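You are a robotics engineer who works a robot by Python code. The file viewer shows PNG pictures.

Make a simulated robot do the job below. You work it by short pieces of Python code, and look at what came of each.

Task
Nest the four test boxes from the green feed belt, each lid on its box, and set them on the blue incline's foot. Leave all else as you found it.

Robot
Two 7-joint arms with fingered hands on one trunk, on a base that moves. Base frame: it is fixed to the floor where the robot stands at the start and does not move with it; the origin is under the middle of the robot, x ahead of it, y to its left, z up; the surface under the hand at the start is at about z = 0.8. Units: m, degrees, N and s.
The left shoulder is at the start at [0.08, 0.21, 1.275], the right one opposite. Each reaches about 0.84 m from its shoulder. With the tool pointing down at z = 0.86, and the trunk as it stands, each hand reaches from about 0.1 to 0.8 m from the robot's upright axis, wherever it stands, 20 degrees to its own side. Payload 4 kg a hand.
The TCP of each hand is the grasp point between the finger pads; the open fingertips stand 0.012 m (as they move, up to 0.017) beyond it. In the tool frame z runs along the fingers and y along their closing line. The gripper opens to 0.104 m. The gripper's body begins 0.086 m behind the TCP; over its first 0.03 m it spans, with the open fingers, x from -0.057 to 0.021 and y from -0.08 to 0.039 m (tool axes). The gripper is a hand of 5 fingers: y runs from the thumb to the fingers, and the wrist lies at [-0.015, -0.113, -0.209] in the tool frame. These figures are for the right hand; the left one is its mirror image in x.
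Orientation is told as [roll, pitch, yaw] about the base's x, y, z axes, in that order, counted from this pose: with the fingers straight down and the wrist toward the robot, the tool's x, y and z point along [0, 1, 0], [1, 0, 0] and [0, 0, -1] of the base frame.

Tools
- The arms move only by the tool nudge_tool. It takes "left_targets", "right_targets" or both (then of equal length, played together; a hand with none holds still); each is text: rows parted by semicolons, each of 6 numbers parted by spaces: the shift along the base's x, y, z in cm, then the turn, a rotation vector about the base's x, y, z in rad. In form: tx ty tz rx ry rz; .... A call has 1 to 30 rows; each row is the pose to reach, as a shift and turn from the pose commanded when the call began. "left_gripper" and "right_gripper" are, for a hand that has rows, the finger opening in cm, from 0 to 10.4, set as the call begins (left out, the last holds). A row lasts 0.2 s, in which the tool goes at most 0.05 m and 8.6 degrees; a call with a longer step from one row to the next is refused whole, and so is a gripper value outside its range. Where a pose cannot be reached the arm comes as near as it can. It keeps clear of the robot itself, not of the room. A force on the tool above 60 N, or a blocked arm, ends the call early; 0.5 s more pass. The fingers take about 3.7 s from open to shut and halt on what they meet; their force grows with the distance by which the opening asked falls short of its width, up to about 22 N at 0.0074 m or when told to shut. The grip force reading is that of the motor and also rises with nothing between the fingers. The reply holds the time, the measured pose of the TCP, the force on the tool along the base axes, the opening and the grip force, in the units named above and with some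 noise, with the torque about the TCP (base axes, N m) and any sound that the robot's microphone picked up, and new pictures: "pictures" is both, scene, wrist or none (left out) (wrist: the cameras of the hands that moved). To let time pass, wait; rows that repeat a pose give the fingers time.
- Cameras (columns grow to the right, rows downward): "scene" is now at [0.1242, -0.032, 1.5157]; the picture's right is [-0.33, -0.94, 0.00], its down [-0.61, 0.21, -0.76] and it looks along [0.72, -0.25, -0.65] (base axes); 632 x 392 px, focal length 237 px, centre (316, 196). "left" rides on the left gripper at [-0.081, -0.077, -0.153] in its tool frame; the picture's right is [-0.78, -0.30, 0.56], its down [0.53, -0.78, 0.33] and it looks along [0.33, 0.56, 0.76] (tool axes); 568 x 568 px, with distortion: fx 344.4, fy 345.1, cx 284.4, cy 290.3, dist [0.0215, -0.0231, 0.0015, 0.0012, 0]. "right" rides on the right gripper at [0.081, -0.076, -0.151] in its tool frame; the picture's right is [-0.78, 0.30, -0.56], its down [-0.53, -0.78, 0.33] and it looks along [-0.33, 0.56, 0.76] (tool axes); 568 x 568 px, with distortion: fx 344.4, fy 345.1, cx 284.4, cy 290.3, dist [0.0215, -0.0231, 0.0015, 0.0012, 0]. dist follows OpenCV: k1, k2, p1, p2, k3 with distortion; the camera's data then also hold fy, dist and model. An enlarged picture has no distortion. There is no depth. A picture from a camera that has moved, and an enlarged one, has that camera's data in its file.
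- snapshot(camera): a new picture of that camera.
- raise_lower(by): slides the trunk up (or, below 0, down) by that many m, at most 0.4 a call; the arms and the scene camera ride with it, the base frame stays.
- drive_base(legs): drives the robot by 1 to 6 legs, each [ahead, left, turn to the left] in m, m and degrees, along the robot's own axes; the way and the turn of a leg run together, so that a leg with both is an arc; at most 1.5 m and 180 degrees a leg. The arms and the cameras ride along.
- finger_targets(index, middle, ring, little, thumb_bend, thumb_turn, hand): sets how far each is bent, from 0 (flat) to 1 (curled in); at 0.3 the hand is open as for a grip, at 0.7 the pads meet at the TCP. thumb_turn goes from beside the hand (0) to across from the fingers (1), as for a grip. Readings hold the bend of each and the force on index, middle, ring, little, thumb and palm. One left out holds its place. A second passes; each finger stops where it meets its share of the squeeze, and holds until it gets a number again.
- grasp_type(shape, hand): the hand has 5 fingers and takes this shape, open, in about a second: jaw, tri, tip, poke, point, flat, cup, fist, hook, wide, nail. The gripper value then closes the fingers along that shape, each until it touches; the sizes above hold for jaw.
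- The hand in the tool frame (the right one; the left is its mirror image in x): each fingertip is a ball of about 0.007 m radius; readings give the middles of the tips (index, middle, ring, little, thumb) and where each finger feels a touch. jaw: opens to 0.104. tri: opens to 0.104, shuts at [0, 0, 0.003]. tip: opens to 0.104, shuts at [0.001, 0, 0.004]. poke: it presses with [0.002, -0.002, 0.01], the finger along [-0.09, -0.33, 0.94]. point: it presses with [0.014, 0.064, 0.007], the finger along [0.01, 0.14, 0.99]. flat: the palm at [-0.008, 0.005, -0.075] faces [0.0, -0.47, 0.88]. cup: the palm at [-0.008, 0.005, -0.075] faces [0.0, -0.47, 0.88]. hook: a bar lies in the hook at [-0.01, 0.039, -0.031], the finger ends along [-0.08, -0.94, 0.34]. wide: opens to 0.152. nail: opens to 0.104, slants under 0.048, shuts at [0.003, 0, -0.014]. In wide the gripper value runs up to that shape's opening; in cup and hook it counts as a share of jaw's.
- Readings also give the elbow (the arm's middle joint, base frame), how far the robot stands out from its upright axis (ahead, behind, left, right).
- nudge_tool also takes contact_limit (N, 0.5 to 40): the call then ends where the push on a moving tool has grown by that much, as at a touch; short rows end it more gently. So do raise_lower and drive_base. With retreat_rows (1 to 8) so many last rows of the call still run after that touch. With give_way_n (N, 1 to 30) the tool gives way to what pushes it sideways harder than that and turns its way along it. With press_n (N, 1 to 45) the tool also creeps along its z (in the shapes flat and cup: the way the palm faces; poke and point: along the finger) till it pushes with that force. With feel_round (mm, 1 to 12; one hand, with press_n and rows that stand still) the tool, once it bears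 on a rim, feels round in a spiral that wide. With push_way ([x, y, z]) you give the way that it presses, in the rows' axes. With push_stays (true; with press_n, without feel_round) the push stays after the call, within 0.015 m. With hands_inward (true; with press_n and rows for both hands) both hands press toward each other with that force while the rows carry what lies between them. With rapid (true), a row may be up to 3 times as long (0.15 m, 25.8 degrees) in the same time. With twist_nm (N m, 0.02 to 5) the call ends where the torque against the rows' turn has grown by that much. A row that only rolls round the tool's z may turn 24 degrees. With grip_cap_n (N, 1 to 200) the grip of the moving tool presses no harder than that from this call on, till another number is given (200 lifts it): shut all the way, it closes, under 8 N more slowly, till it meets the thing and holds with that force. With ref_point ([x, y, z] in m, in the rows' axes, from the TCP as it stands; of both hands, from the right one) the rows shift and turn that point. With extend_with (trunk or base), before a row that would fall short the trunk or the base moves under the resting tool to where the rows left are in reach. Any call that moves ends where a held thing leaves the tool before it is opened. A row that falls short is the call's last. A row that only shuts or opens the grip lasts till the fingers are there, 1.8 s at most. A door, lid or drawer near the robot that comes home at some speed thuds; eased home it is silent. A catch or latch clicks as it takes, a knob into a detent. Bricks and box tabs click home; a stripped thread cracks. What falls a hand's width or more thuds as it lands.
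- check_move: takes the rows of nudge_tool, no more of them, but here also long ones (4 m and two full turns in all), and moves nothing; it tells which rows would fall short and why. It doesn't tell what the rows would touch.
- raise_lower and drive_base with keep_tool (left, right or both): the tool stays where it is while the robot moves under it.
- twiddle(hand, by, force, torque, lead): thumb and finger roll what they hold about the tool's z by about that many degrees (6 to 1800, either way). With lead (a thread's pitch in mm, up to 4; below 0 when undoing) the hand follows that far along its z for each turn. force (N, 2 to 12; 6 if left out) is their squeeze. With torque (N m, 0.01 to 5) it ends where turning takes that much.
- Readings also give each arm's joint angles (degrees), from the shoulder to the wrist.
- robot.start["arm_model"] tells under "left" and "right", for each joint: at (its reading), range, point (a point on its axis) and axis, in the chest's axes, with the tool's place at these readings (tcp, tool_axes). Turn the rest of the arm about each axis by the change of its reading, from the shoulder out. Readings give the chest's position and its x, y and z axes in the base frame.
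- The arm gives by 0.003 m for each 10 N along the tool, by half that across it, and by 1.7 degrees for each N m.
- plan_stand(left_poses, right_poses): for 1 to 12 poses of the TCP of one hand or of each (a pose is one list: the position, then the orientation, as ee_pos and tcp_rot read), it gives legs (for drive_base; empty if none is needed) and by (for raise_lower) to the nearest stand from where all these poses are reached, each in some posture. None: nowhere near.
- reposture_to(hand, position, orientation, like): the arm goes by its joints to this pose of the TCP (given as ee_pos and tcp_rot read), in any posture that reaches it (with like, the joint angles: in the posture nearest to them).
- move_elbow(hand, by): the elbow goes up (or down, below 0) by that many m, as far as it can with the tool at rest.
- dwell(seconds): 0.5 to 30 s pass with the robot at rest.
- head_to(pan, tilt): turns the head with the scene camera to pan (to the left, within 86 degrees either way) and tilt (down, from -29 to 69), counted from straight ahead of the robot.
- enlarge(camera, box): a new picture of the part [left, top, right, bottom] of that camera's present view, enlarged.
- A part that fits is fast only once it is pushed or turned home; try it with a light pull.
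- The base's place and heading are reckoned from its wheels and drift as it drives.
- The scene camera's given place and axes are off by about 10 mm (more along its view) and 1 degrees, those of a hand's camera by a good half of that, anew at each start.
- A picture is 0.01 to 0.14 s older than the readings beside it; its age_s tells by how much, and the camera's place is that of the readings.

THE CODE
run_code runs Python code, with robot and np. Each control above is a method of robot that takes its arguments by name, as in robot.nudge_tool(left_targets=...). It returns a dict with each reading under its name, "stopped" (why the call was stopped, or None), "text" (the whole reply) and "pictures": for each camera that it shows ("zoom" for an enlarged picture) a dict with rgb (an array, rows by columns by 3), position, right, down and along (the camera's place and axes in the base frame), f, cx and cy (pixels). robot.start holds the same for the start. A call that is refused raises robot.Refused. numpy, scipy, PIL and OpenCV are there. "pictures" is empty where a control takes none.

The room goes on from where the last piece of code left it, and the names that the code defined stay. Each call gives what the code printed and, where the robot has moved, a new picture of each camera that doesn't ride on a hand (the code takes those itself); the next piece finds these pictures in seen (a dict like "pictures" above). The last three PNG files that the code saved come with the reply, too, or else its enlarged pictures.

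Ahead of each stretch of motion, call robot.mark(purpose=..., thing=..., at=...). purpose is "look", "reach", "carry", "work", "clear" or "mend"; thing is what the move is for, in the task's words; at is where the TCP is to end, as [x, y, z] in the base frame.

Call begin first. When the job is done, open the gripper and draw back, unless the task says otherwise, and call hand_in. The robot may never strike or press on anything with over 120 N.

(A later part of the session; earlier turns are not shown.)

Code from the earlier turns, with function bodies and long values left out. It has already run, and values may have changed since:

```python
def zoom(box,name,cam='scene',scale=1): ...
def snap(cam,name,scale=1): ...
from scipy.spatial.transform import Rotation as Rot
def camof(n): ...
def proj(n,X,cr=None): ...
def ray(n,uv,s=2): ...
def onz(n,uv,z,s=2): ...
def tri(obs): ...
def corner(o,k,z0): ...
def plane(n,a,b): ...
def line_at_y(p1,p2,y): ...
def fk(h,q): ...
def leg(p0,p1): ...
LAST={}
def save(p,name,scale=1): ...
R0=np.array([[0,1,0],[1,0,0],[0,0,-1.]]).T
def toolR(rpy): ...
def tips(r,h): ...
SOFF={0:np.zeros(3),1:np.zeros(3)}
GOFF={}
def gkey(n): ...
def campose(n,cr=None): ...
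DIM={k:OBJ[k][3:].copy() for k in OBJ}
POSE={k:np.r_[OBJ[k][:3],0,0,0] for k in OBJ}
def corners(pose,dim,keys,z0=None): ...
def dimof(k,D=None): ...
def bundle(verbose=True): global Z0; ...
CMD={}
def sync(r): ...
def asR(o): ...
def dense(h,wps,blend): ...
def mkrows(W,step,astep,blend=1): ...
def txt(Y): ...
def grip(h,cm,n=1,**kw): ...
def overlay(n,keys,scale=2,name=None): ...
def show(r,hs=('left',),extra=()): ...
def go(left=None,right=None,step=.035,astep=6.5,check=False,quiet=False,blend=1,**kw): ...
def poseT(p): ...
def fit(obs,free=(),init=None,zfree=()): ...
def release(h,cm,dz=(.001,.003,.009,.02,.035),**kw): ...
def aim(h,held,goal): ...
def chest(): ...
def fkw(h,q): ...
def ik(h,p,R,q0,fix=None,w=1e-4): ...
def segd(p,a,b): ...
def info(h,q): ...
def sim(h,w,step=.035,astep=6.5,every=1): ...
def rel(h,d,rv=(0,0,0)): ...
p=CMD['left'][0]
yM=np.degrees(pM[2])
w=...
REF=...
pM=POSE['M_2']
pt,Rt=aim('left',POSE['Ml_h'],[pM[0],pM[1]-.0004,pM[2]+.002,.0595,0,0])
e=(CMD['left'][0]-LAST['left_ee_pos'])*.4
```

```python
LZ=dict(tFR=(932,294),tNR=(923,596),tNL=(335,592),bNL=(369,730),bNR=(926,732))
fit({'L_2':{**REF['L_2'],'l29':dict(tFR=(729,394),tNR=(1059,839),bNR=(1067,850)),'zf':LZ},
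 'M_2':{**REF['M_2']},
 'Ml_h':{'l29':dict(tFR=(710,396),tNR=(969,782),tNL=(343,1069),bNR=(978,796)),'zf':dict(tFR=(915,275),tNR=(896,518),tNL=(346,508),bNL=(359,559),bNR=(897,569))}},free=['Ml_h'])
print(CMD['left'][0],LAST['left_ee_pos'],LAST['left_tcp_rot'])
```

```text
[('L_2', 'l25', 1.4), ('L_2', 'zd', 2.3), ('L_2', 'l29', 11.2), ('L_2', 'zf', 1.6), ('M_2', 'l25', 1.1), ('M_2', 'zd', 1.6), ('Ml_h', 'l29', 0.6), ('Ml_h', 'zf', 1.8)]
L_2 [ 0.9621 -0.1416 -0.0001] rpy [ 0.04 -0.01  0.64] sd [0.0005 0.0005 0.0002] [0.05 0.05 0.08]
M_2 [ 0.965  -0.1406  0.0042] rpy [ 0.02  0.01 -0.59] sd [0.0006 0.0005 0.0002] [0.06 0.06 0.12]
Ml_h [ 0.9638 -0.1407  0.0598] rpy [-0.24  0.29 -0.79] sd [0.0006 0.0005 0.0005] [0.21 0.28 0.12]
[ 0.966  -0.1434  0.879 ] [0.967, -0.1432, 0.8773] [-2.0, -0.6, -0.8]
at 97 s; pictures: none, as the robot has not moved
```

```python
fit({'L_2':{**REF['L_2'],'l29':dict(tFR=(729,394),tNR=(1067,848)),'zf':LZ},
 'M_2':{**REF['M_2']},
 'Ml_h':{'l29':dict(tFR=(710,396),tNR=(969,782),tNL=(343,1069),bNR=(978,796)),'zf':dict(tFR=(915,275),tNR=(896,518),tNL=(346,508),bNL=(359,559),bNR=(897,569))}},free=['Ml_h'])
d=POSE['M_2']-POSE['Ml_h']; print(d)
assert np.abs(d[:2]).max()<.0025
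rv=[0,0,np.degrees(d[2])*.8]
r=go(left=[rel('left',[d[0]*.8,d[1],-.002],rv),rel('left',[d[0]*.6,d[1],-.0125],rv)],step=.002,blend=0,contact_limit=6)
snap('left','l30',2); zoom([242,130,342,200],'zg',scale=2);
```

```text
[('L_2', 'l25', 1.4), ('L_2', 'zd', 2.3), ('L_2', 'l29', 1.0), ('L_2', 'zf', 1.6), ('M_2', 'l25', 1.1), ('M_2', 'zd', 1.6), ('Ml_h', 'l29', 0.5), ('Ml_h', 'zf', 1.3)]
L_2 [ 0.9616 -0.1414 -0.0001] rpy [ 0.05 -0.01  0.61] sd [0.0005 0.0005 0.0002] [0.05 0.05 0.08]
M_2 [ 0.9645 -0.1404  0.0042] rpy [ 0.01  0.01 -0.6 ] sd [0.0005 0.0005 0.0002] [0.06 0.06 0.12]
Ml_h [ 0.9651 -0.1406  0.0583] rpy [-0.21  0.2  -0.77] sd [0.0005 0.0005 0.0004] [0.21 0.27 0.12]
[-0.0005  0.0001  0.0029 -0.054   0.004  -0.0033]
t 99.1 stopped stopped in row 7 (left hand): the force on the tool changed by as much as was asked; the commanded pose now lies on the row's line, as far along as the tool got base [0.2037, -0.2427, -35.9] chest [0.2062, -0.2436, 1.215]
left {'ee_pos': [0.9678, -0.1434, 0.8728], 'tcp_rot': [-1.9, -1.2, -0.6], 'ft_force': [-0.1, -1.0, 1.9], 'wrist_torque': [0.0, -0.15, -0.04], 'finger_gap': 0.1099, 'finger_force': 9.0, 'shape': 'wide', 'bend': [0.28, 0.28, 0.28, 0.33, 0.37, 0.97], 'finger forces': [6.6, 4.3, 1.4, 0.0, 10.3, 0.0], 'fingertips': [[-0.0064, 0.0636, 0.0013], [0.0108, 0.0629, 0.0018], [0.0271, 0.0635, -0.0015], [0.043, 0.0555, -0.0177], [0.0003, -0.0654, -0.0012]], 'touch': [[-0.0058, 0.0576, -0.0039], [0.0132, 0.061, 0.0046], [0.0278, 0.0572, -0.0018], None, [-0.001, -0.0592, -0.0048]], 'joint angles': [8.3, 49.2, 53.0, 68.0, -21.7, -65.4, -23.2], 'elbow': [0.5775, -0.2364, 1.0078], "joints allow a turn about the tool's z of": [80.0, -90.0]}
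stopped in row 7 (left hand) the force on the tool changed by as much as was asked; the commanded pose now lies on the row's line, as far along as the tool got
at 99 s; pictures: scene, l30.png, zg.png
```

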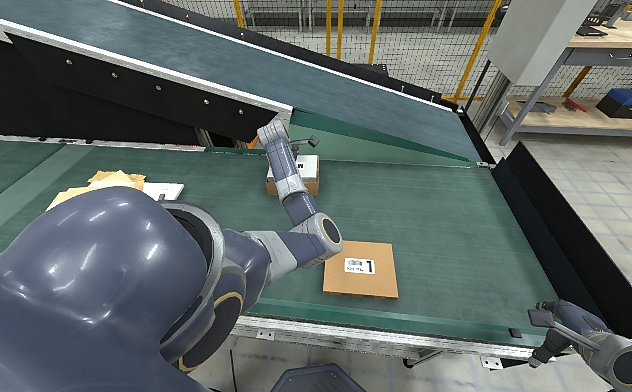

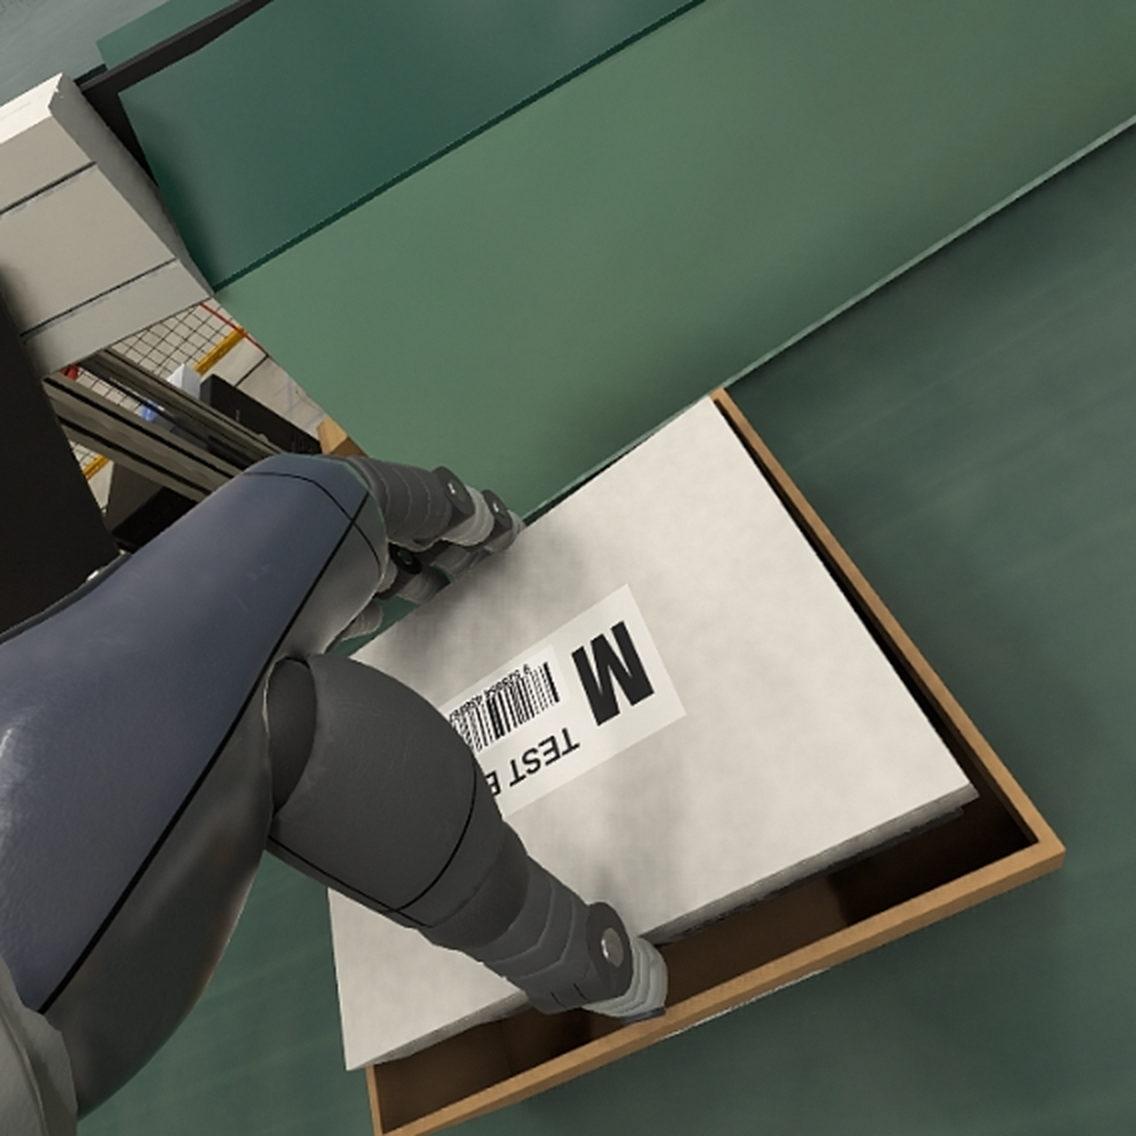

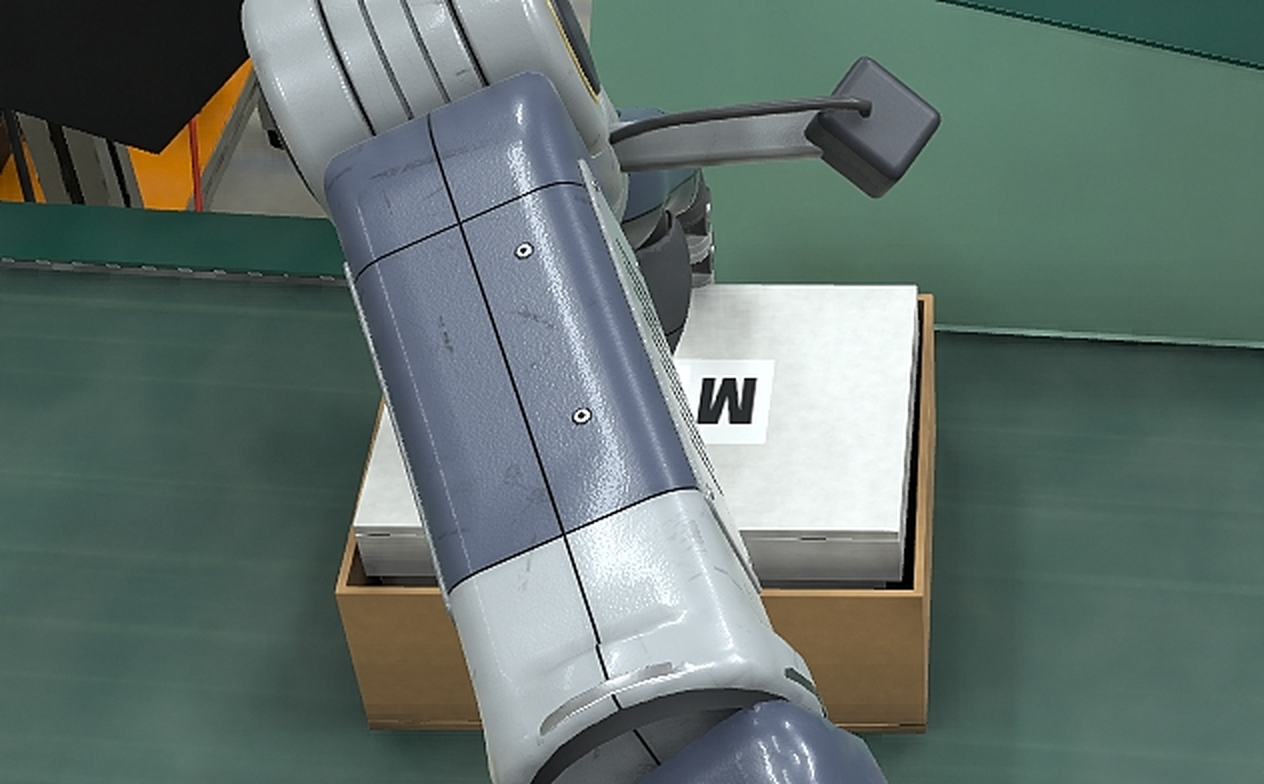

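```python
fit({'L_2':{**REF['L_2'],'l30':dict(tFR=(722,387),tNR=(1065,850)),'zg':LZ},
 'M_2':{**REF['M_2']},
 'Ml_h':{'l30':dict(tFR=(708,394),tNR=(970,783),tNL=(347,1070),bNR=(979,797)),'zg':dict(tFR=(916,286),tNR=(899,532),tNL=(354,526),bNL=(367,576),bNR=(901,582))}},free=['Ml_h'])
print(corners(POSE['Ml_h'],DIM['Ml']-[.006,.006,0],['bFL','bFR','bNL','bNR'])-corners(POSE['M_2'],dimof('M_2'),['tFL','tFR','tNL','tNR']))
print(tips(LAST,'left'))
```

```text
[('L_2', 'l25', 1.4), ('L_2', 'zd', 2.3), ('L_2', 'l30', 0.5), ('L_2', 'zg', 1.5), ('M_2', 'l25', 1.1), ('M_2', 'zd', 1.6), ('Ml_h', 'l30', 0.9), ('Ml_h', 'zg', 1.5)]
L_2 [ 0.9618 -0.1415 -0.0001] rpy [ 0.06 -0.01  0.63] sd [0.0005 0.0005 0.0002] [0.05 0.05 0.08]
M_2 [ 0.9647 -0.1405  0.0043] rpy [ 0.01  0.   -0.6 ] sd [0.0005 0.0005 0.0002] [0.06 0.06 0.12]
Ml_h [ 0.9652 -0.1415  0.0529] rpy [-0.64 -0.71 -0.55] sd [0.0005 0.0005 0.0004] [0.22 0.28 0.12]
[[ 0.0018  0.0003 -0.0022]
 [ 0.0019 -0.0022 -0.0003]
 [-0.001   0.0003 -0.0035]
 [-0.0009 -0.0023 -0.0017]]
[[ 1.0313 -0.1505  0.873 ]
 [ 1.0308 -0.1333  0.872 ]
 [ 1.0316 -0.1169  0.8747]
 [ 1.0234 -0.1004  0.8902]
 [ 0.9024 -0.1424  0.8726]]
at 99 s; pictures: none, as the robot has not moved
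```

```python
r=go(left=[rel('left',[-.002,.0006,-.004],[.7,.3,0])],step=.002,blend=0,contact_limit=9)
robot.mark(purpose='clear',thing='lid of test box M',at=list(CMD['left'][0]+[0,0,.025]))
r=release('left',12.9,dz=(.001,.0025,.005,.012,.025))
snap('left','l31',2); zoom([242,130,342,200],'zh',scale=2);
```

```text
t 100.0 stopped None base [0.2037, -0.2427, -35.9] chest [0.206, -0.2442, 1.2154]
left {'ee_pos': [0.9652, -0.1418, 0.8699], 'tcp_rot': [-1.7, -1.4, -0.6], 'ft_force': [1.2, -0.2, 6.8], 'wrist_torque': [0.13, -0.44, -0.05], 'finger_gap': 0.1103, 'finger_force': 8.9, 'shape': 'wide', 'bend': [0.28, 0.28, 0.28, 0.33, 0.37, 0.97], 'finger forces': [6.8, 7.7, 1.8, 0.0, 9.4, 0.0], 'fingertips': [[-0.0063, 0.0631, -0.0002], [0.0103, 0.064, 0.0021], [0.0271, 0.0635, -0.0015], [0.043, 0.0555, -0.0177], [0.0003, -0.0654, -0.0012]], 'touch': [[-0.006, 0.0587, -0.0034], [0.0139, 0.0649, 0.0084], [0.0268, 0.0575, -0.0028], None, [-0.0005, -0.0582, -0.0038]], 'joint angles': [8.2, 48.8, 53.0, 68.2, -21.5, -65.0, -23.1], 'elbow': [0.5768, -0.2345, 1.0066], "joints allow a turn about the tool's z of": [80.0, -90.0]}
t 101.4 stopped None base [0.2037, -0.2427, -35.9] chest [0.2074, -0.2442, 1.2144]
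left {'ee_pos': [0.9644, -0.142, 0.8906], 'tcp_rot': [-1.7, -0.3, -0.4], 'ft_force': [-0.2, 0.2, 0.8], 'wrist_torque': [-0.01, 0.02, -0.01], 'finger_gap': 0.1286, 'finger_force': 0.1, 'shape': 'wide', 'bend': [0.23, 0.23, 0.22, 0.17, 0.0, 1.0], 'finger forces': [0.0, 0.1, 0.0, 0.1, 0.0, 0.1], 'fingertips': [[-0.0061, 0.0723, -0.0052], [0.0115, 0.0707, -0.0021], [0.027, 0.0721, -0.0069], [0.0436, 0.0677, -0.0252], [0.0, -0.0725, -0.0059]], 'joint angles': [8.5, 51.0, 51.8, 69.7, -23.2, -69.3, -22.7], 'elbow': [0.5845, -0.2378, 1.0144], "joints allow a turn about the tool's z of": [80.0, -100.0]}
at 101 s; pictures: scene, l31.png, zh.png
```

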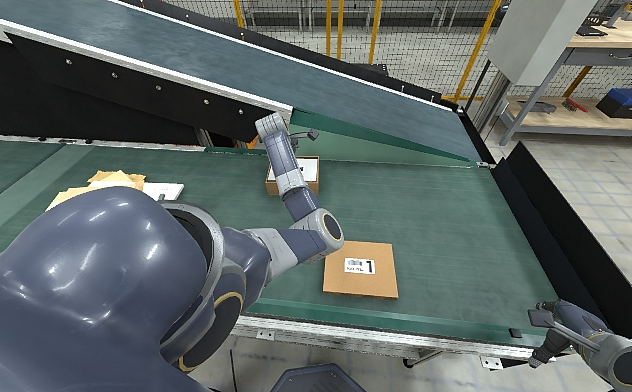

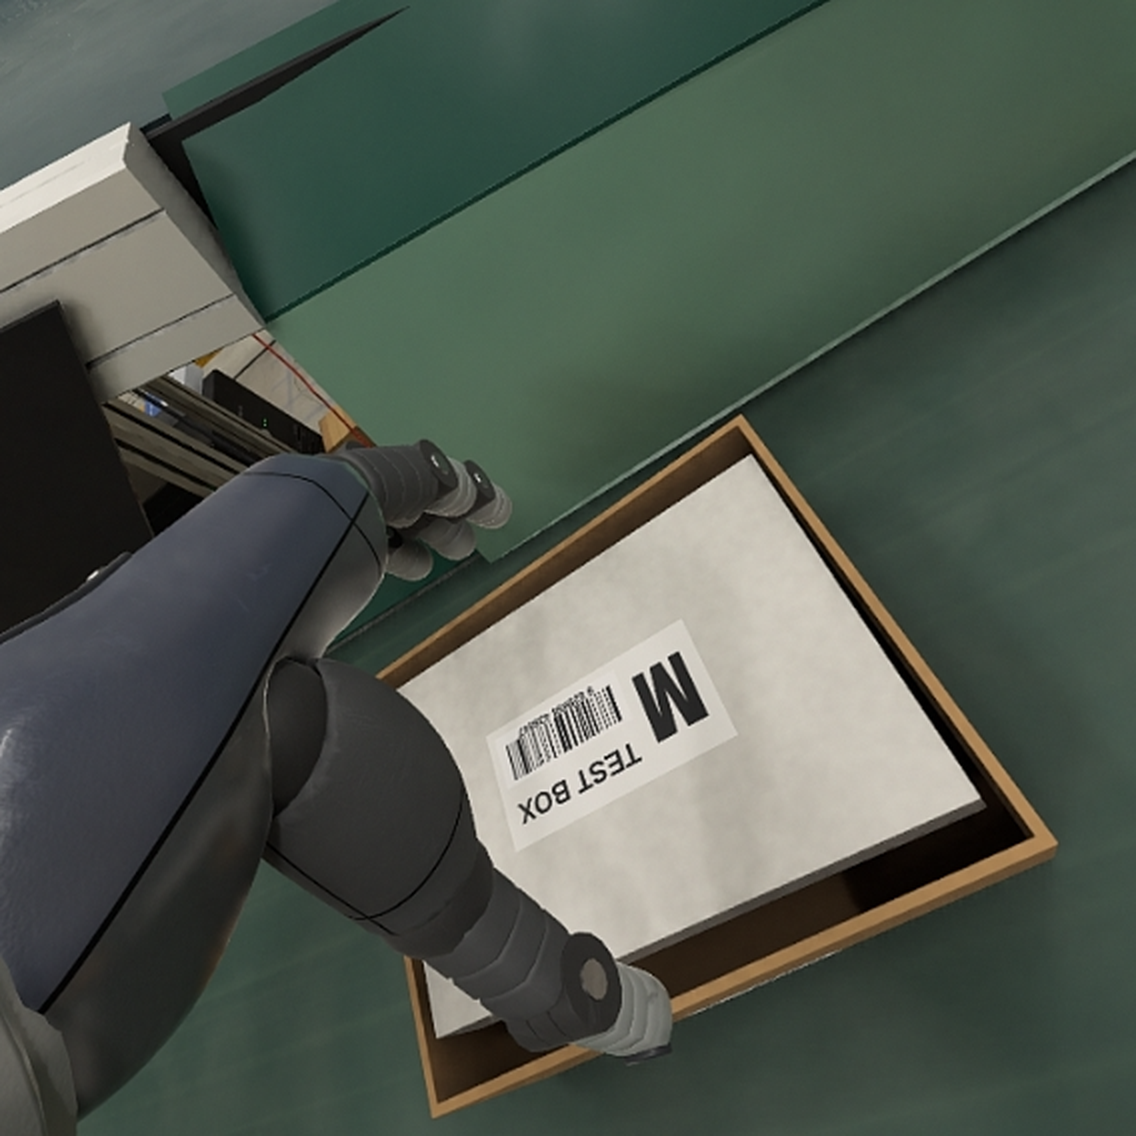

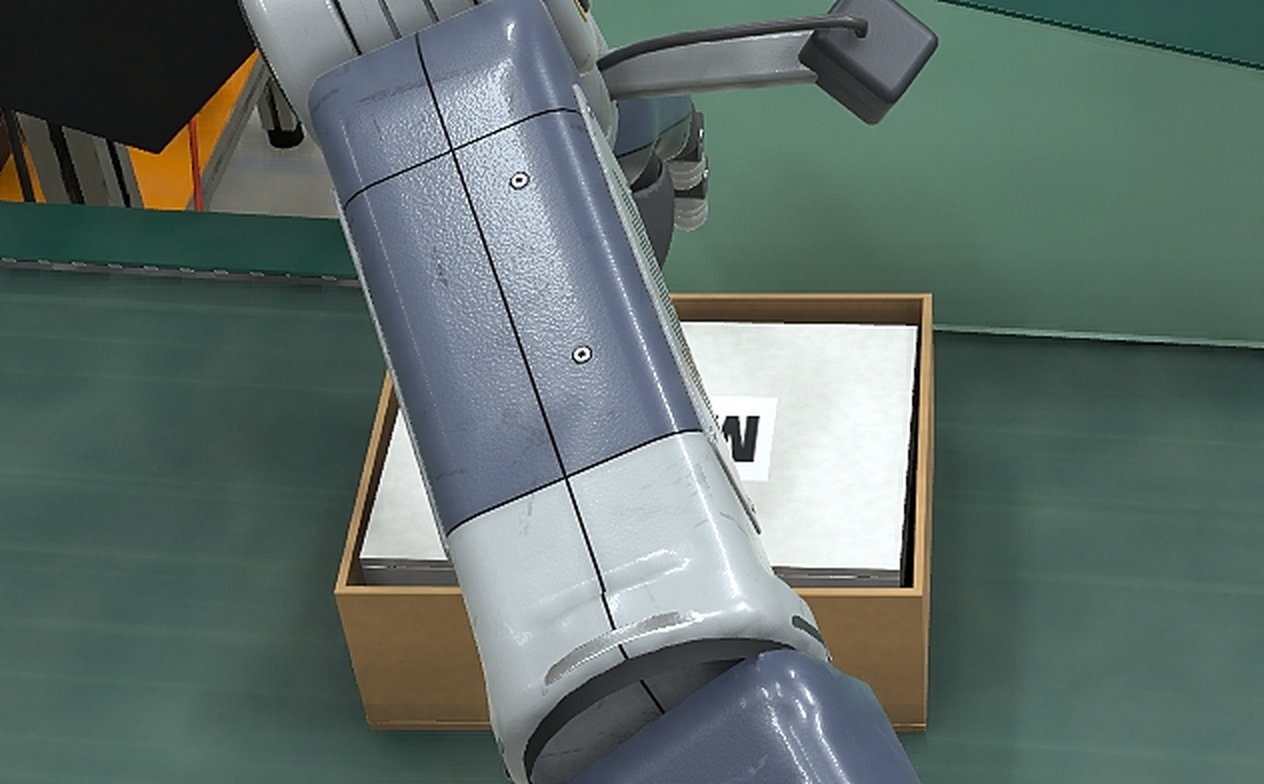

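```python
REF={'L_2':{'l31':dict(tFR=(741,413),tNR=(1058,843),tNL=(434,1119)),'zh':dict(tFR=(931,294),tNR=(922,595),tNL=(334,592),bNL=(368,730),bNR=(925,731))}}
fit({'L_2':REF['L_2'],'Ml_h':{'l31':dict(tFR=(752,453),tNR=(980,798),tNL=(437,1038)),'zh':dict(tFR=(916,325),tNR=(899,570),tNL=(360,558))}},free=['Ml_h'])
print(corners(POSE['Ml_h'],DIM['Ml'],['tFL','tFR','tNL','tNR']))
pl=POSE['Ll']; yl=np.degrees(pl[2])
w=[([.86,-.19,.893],[0,0,-1]),([.70,-.31,.868],[0,0,-2.5]),([pl[0]+.0007,pl[1]-.002,.835],[0,0,yl])]
go(left=w,check=True); sim('left',w,every=3)
pa=plane('lA',(245,955),(1136,508)); pb=plane('zC',(640,784),(1264,620)); print('guard',line_at_y(pa,pb,-.35),line_at_y(pa,pb,0))
pa=plane('rC',(0,665),(540,1050)); pb=plane('zJ',(530,700),(1264,768)); print('guard',line_at_y(pa,pb,-.35))
pa=plane('rC',(0,775),(510,1105)); pb=plane('zJ',(525,742),(960,784)); print('guard top',line_at_y(pa,pb,-.35))
```

```text
[('L_2', 'l31', 1.3), ('L_2', 'zh', 1.6), ('Ml_h', 'l31', 1.0), ('Ml_h', 'zh', 0.8)]
L_2 [ 0.9627 -0.1418 -0.0001] rpy [ 0.06 -0.02  0.78] sd [0.0007 0.0007 0.0002] [0.05 0.06 0.11]
Ml_h [ 0.9657 -0.1415  0.0377] rpy [ 0.08 -0.2  -0.75] sd [0.0008 0.0008 0.0004] [0.28 0.34 0.14]
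[[ 1.0249 -0.0585  0.8585]
 [ 1.0227 -0.2261  0.8583]
 [ 0.9086 -0.0569  0.8581]
 [ 0.9064 -0.2246  0.8579]]
14 ['every row is in reach']
0 [  7.  50.  52.  72. -23. -70. -22.] 0.0 {'elbow': array([ 0.58 , -0.241,  1.012]), 'tcp': array([ 0.958, -0.146,  0.894]), 'cam_fore': np.float64(0.115), 'tilt': np.float64(1.5)}
3 [-10.  37.  55.  93. -22. -77. -16.] 0.0 {'elbow': array([ 0.502, -0.255,  0.969]), 'tcp': array([ 0.871, -0.186,  0.892]), 'cam_fore': np.float64(0.115), 'tilt': np.float64(0.1)}
6 [-32.  22.  57. 107. -22. -81.   1.] 0.0 {'elbow': array([ 0.417, -0.222,  0.933]), 'tcp': array([ 0.786, -0.245,  0.881]), 'cam_fore': np.float64(0.117), 'tilt': np.float64(0.0)}
9 [-52.   7.  51. 114. -25. -86.  28.] 0.0 {'elbow': array([ 0.379, -0.145,  0.915]), 'tcp': array([ 0.703, -0.307,  0.867]), 'cam_fore': np.float64(0.117), 'tilt': np.float64(0.0)}
12 [-64.  -2.  39. 114. -30. -91.  53.] 0.0 {'elbow': array([ 0.386, -0.091,  0.915]), 'tcp': array([ 0.624, -0.351,  0.838]), 'cam_fore': np.float64(0.117), 'tilt': np.float64(0.0)}
13 [-65.  -2.  37. 114. -30. -91.  55.] 0.0 {'elbow': array([ 0.387, -0.089,  0.915]), 'tcp': array([ 0.616, -0.355,  0.835]), 'cam_fore': np.float64(0.117), 'tilt': np.float64(0.0)}
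guard [ 0.5038 -0.35    0.8161] [0.5366 0.     0.8018]
guard [ 0.519  -0.35    0.7807]
guard top [ 0.5084 -0.35    0.7707]
at 101 s; pictures: scene
```

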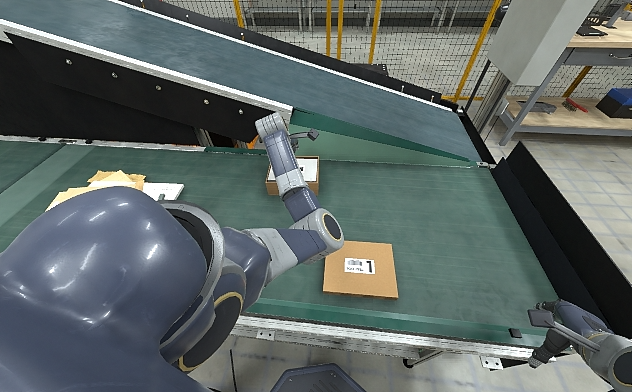

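```python
robot.mark(purpose='reach',thing='lid of test box L',at=[pl[0],pl[1],.803])
r=go(left=w,left_gripper=15.2)
snap('left','l32',2); zoom([242,130,342,200],'zi',scale=2); zoom([300,210,440,320],'zj',scale=2); overlay('l32',['Ll']); print(tips(r,'left'))
```

```text
t 105.3 stopped None base [0.2037, -0.2427, -35.9] chest [0.2059, -0.2437, 1.2149]
left {'ee_pos': [0.6178, -0.3548, 0.832], 'tcp_rot': [0.1, 0.1, -3.0], 'ft_force': [-0.6, -0.2, -1.1], 'wrist_torque': [-0.08, -0.01, 0.02], 'finger_gap': 0.1519, 'finger_force': 0.1, 'shape': 'wide', 'bend': [0.14, 0.16, 0.13, 0.0, 0.0, 1.0], 'finger forces': [0.0, 0.0, 0.0, 0.1, 0.1, 0.0], 'fingertips': [[-0.0063, 0.0815, -0.0137], [0.0113, 0.0831, -0.0133], [0.0268, 0.0837, -0.0165], [0.0453, 0.0772, -0.0366], [-0.0003, -0.0834, -0.0157]], 'joint angles': [-69.0, -3.0, 41.3, 113.3, -29.8, -91.1, 55.1], 'elbow': [0.3882, -0.0851, 0.915], "joints allow a turn about the tool's z of": [100.0, -170.0]}
l32 Ll {'tFL': (317, 666), 'tFR': (725, 356), 'tNR': (1088, 859), 'bFL': (359, 678), 'bFR': (749, 394), 'bNL': (432, 1122), 'bNR': (1085, 861)}
[[ 0.6989 -0.3654  0.8455]
 [ 0.7014 -0.3479  0.8452]
 [ 0.7028 -0.3324  0.8484]
 [ 0.6973 -0.3137  0.8685]
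 [ 0.5345 -0.3508  0.8478]]
at 105 s; pictures: scene, l32.png, zi.png, zj.png
```

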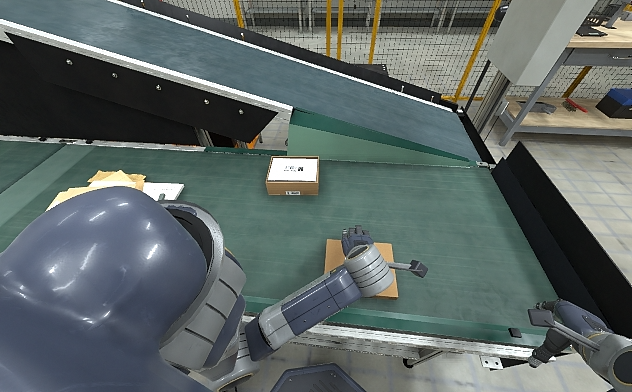

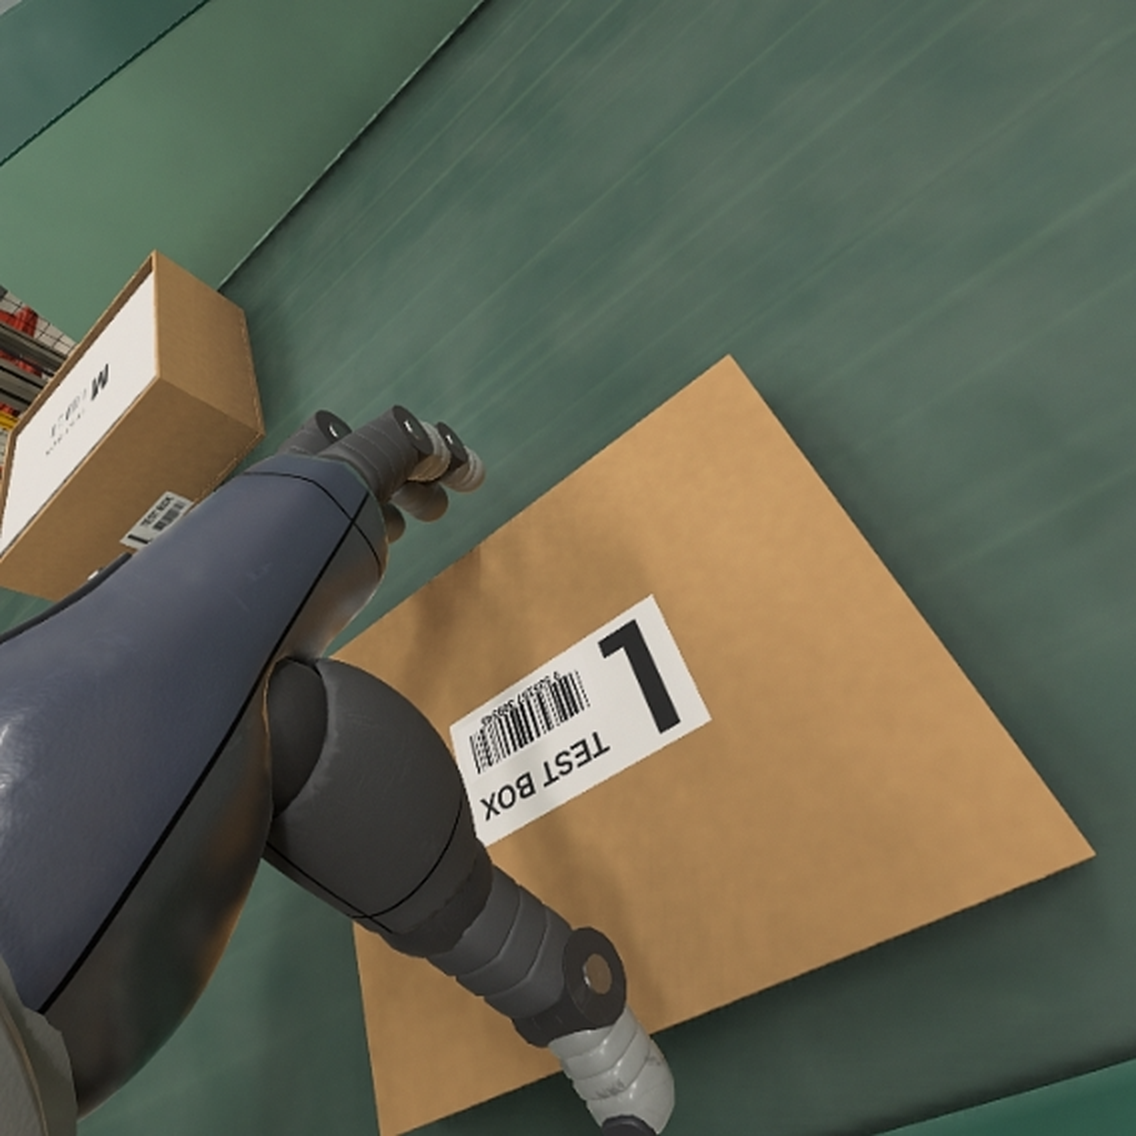

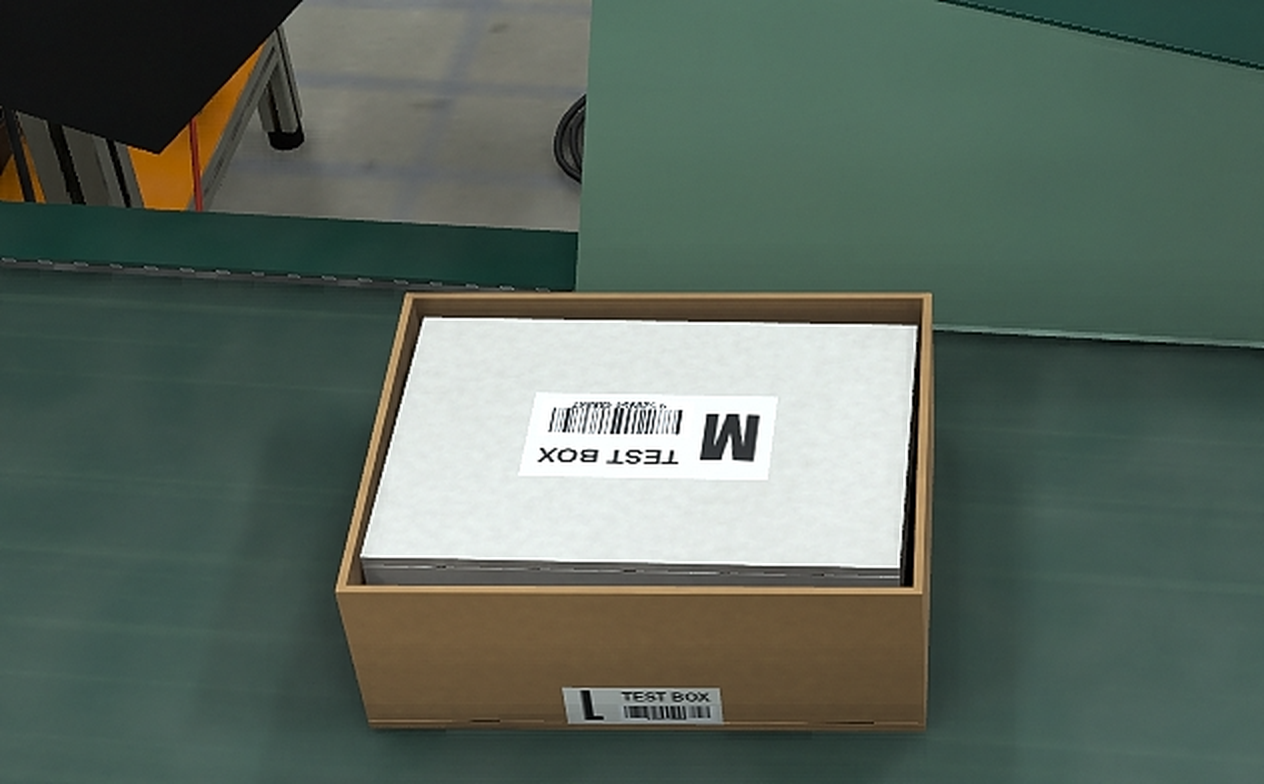

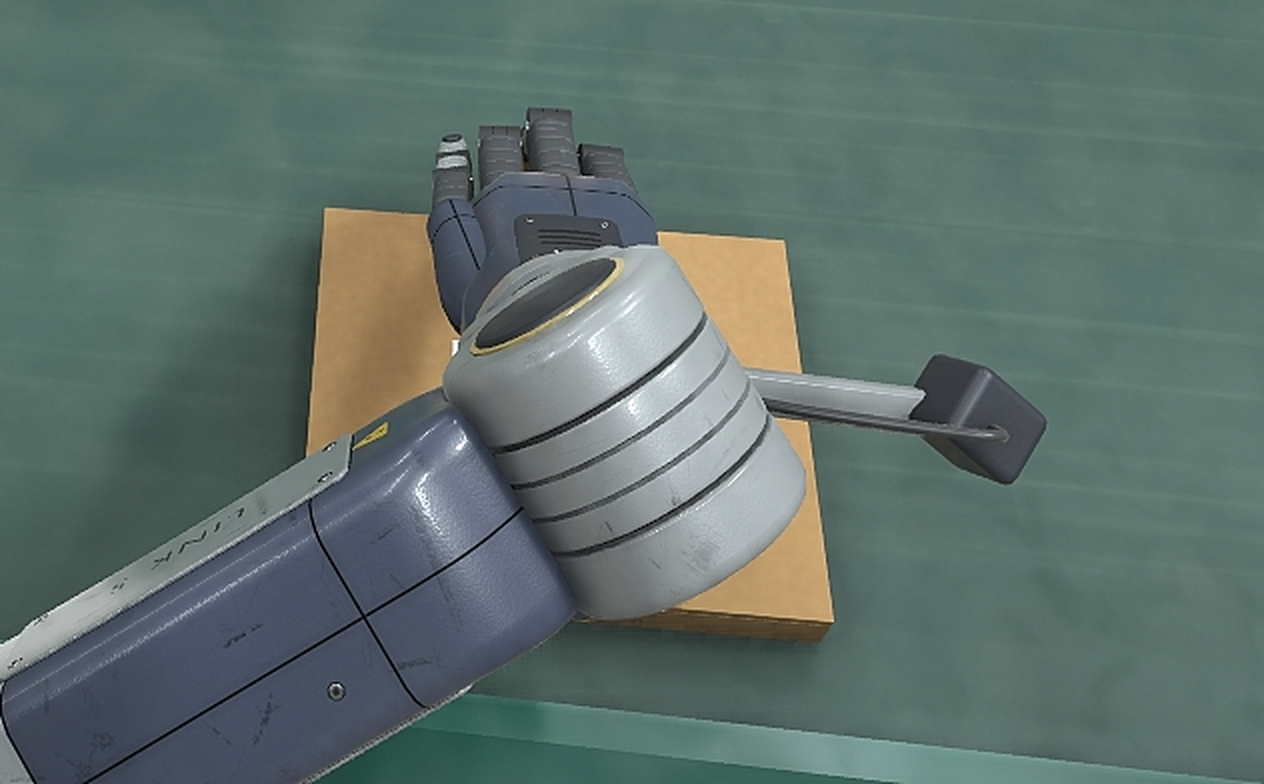

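```python
def intool(n,uv,x,pos,rot):
    o,d=ray(n,uv); R=toolR(rot); o=R.T@(o-pos); d=R.T@d; return o+d*(x-o[0])/d[0]
pos=np.array(LAST['left_ee_pos']);rot=LAST['left_tcp_rot']
print('thumb IP',intool('l32',(597,972),-.0105,pos,rot),'tip',intool('l32',(632,1098),0,pos,rot))
print('index DIP',intool('l32',(451,443),-.015,pos,rot),'tip',intool('l32',(463,469),-.006,pos,rot))
pos=np.array([0.8514,-0.3485,0.8172]);rot=[-.3,-.8,1.8]
print('M lid: thumb IP',intool('l27',(612,946),-.0105,pos,rot),'tip',intool('l27',(634,985),0,pos,rot))
fit({'Ll':{'l32':dict(tFR=(729,353),tNR=(1096,854)),'zj':dict(tFL=(325,208),tFR=(784,240),tNR=(834,622),bNR=(821,642))},'L_2':{'l32':dict(tFR=(154,250),tNR=(161,377),bNR=(264,433)),'zi':dict(tFL=(406,292),tFR=(931,293),tNR=(922,595),tNL=(335,591),bNL=(369,729),bNR=(925,731))}})
print((corners(POSE['Ll'],DIM['Ll'],['tFL','tFR','tNL','tNR'])-LAST['left_ee_pos'])@toolR(LAST['left_tcp_rot']),GOFF[gkey('l32')])
```

```text
thumb IP [-0.0105 -0.0662 -0.028 ] tip [ 0.     -0.0863 -0.012 ]
index DIP [-0.015   0.0774 -0.0271] tip [-0.006   0.0857 -0.0091]
M lid: thumb IP [-0.0105 -0.0634 -0.0208] tip [ 0.     -0.0693  0.0014]
[('Ll', 'l32', 0.4), ('Ll', 'zj', 0.6), ('L_2', 'l32', 1.9), ('L_2', 'zi', 1.7)]
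Ll [ 0.6158 -0.3542 -0.    ] rpy [-0.   -0.   -3.16] sd [0.0005 0.0006 0.0002] [0.06 0.06 0.11]
L_2 [ 0.9604 -0.1417 -0.0001] rpy [ 0.06 -0.03  0.72] sd [0.0009 0.0008 0.0002] [0.06 0.06 0.14]
[[ 0.0938  0.0739  0.0111]
 [-0.0933  0.0734  0.0108]
 [ 0.0943 -0.0775  0.0114]
 [-0.0929 -0.078   0.011 ]] [-0.0005  0.0004 -0.      0.     -0.0006  0.0009]
at 105 s; pictures: none, as the robot has not moved
```

```python
print('rail',line_at_y(plane('zH',(125,50),(1205,284)),plane('rE',(0,175),(910,676)),-.32))
b=LAST['robot x, y, heading']
lg=[leg(b,[0.228,-0.21,0])]; print(lg)
robot.mark(purpose='reach',thing='lid of test box L',at=[0.62,-0.253,0.812])
r=robot.drive_base(legs=lg); show(r,())
r=robot.head_to(pan=0,tilt=52)
r=robot.grasp_type(shape='tip',hand='left')
r=robot.grasp_type(shape='tip',hand='right'); show(r,('left','right')); sync(r)
CUR=2; SOFF[2]=np.zeros(3)
snap('scene','s4',2); snap('right','r1',2); snap('left','l33',2);
```

```text
rail [ 0.5151 -0.32    0.191 ]
[[0.0133, 0.0392, 35.9]]
t 107.5 stopped None base [0.2291, -0.2091, 0.0] chest [0.2319, -0.2101, 1.2142]
t 110.8 stopped None base [0.2291, -0.2091, -0.1] chest [0.2314, -0.2115, 1.214]
left {'ee_pos': [0.6298, -0.0584, 0.8326], 'tcp_rot': [0.1, 0.2, 33.0], 'ft_force': [0.2, -0.5, 0.4], 'wrist_torque': [0.0, 0.0, -0.02], 'finger_gap': 0.0909, 'finger_force': 0.1, 'shape': 'tip', 'bend': [0.31, 0.93, 0.95, 0.96, 0.35, 0.98], 'finger forces': [0.1, 0.0, 0.1, 0.1, 0.1, 0.0], 'fingertips': [[-0.0015, 0.0593, 0.0027], [0.0093, -0.0035, -0.0474], [0.0252, -0.0068, -0.0551], [0.0362, -0.0088, -0.0612], [-0.0007, -0.0583, 0.0012]], 'joint angles': [-69.0, -3.0, 41.3, 113.3, -29.8, -91.1, 55.1], 'elbow': [0.2855, 0.024, 0.9143]}
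right {'ee_pos': [0.691, -0.4245, 0.8876], 'tcp_rot': [0.2, 0.1, 0.0], 'ft_force': [0.1, 0.1, -0.4], 'wrist_torque': [-0.01, 0.01, 0.01], 'finger_gap': 0.0975, 'finger_force': 0.2, 'shape': 'tip', 'bend': [0.31, 0.9, 0.92, 0.93, 0.3, 0.97], 'finger forces': [0.1, 0.0, 0.0, 0.0, 0.0, 0.1], 'fingertips': [[0.0004, 0.0581, 0.0013], [-0.0095, -0.0042, -0.0428], [-0.0259, -0.0065, -0.0503], [-0.0371, -0.0093, -0.0565], [0.0004, -0.0599, 0.0022]], 'joint angles': [2.2, 9.2, 2.4, 114.3, 2.4, -86.6, -4.0], 'elbow': [0.3371, -0.4213, 0.9136]}
at 112 s; pictures: scene, s4.png, r1.png, l33.png
```

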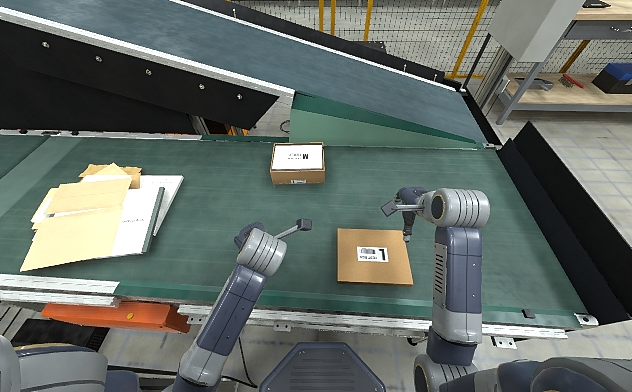

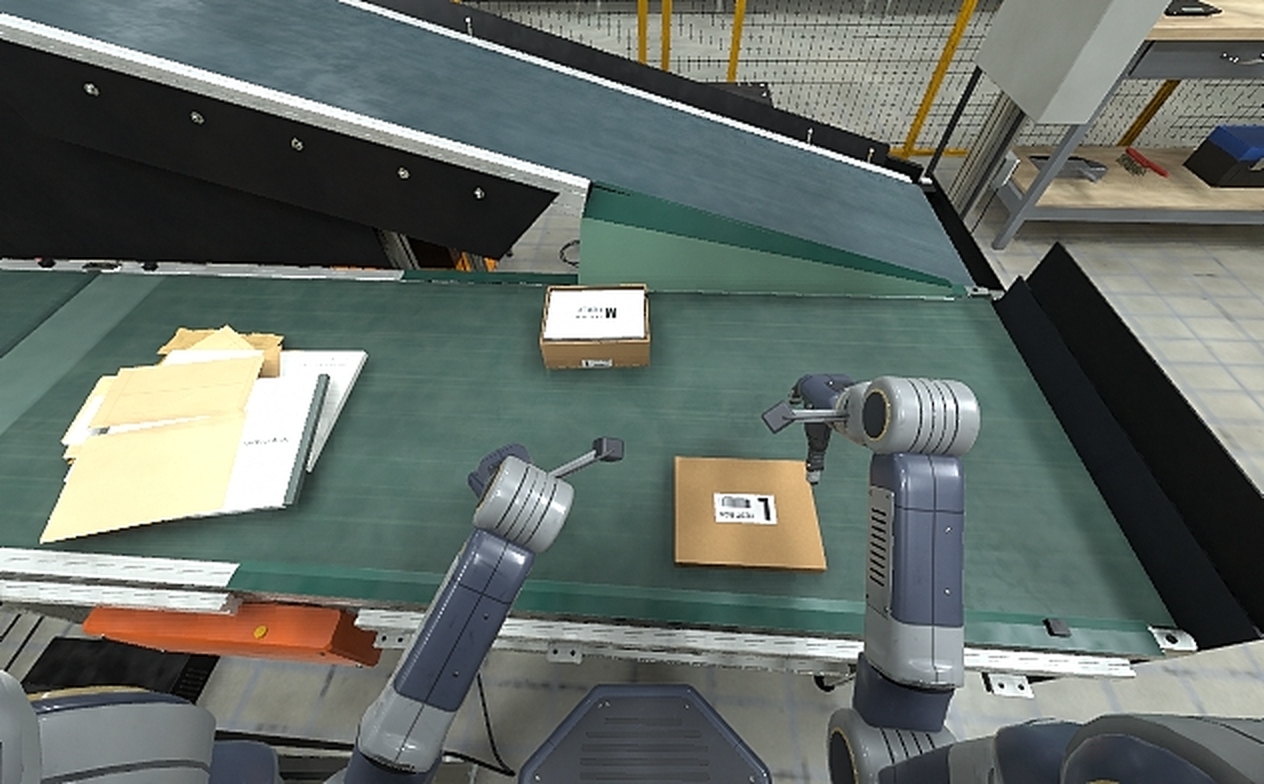

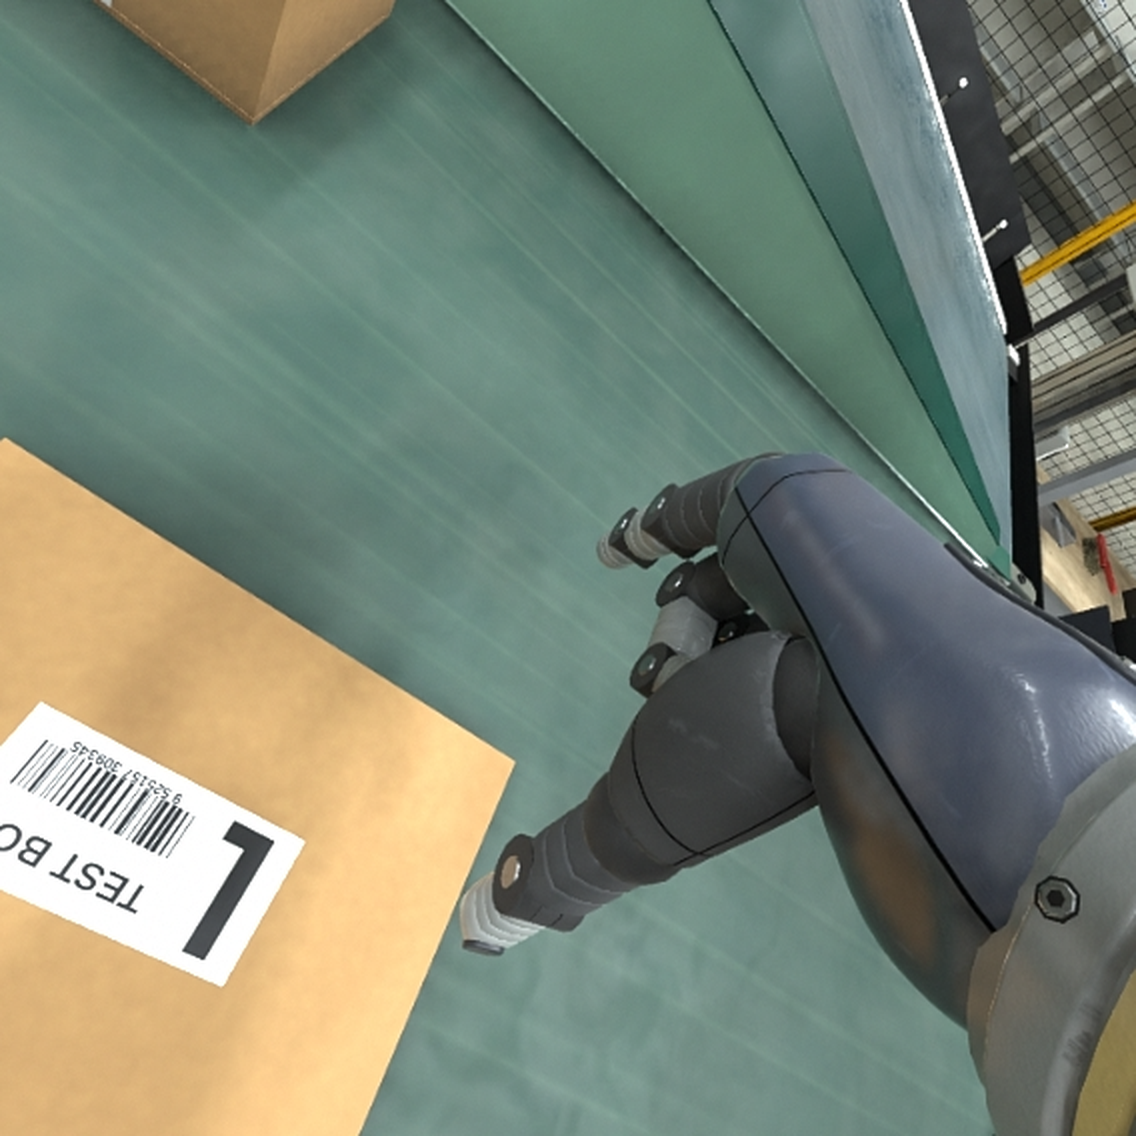

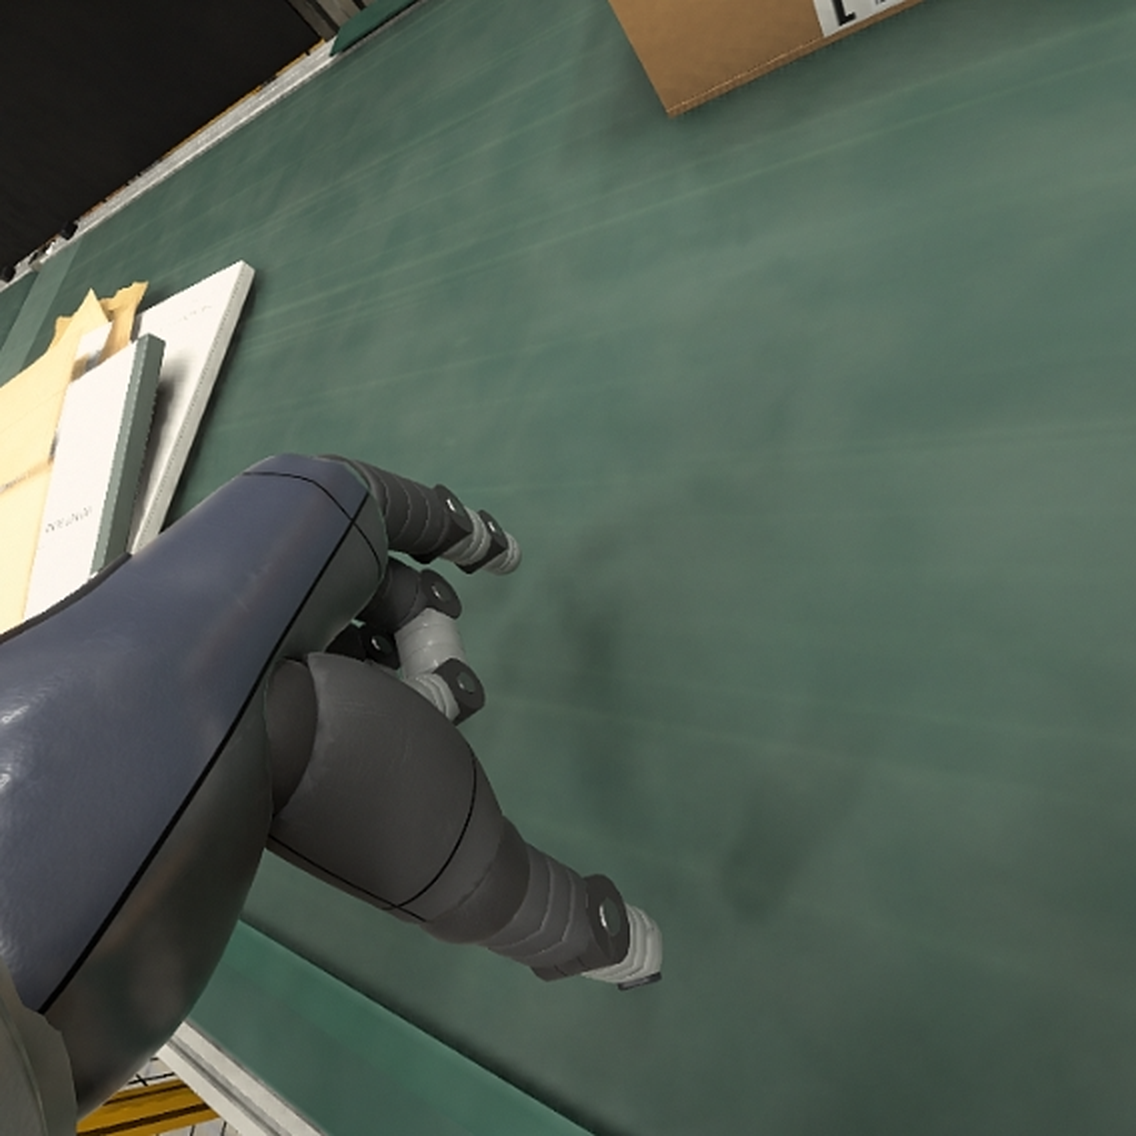

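```python
zoom([320,215,435,300],'zk',scale=2); zoom([248,122,348,192],'zl',scale=2);
```

```text
at 115 s; pictures: zk.png, zl.png
```

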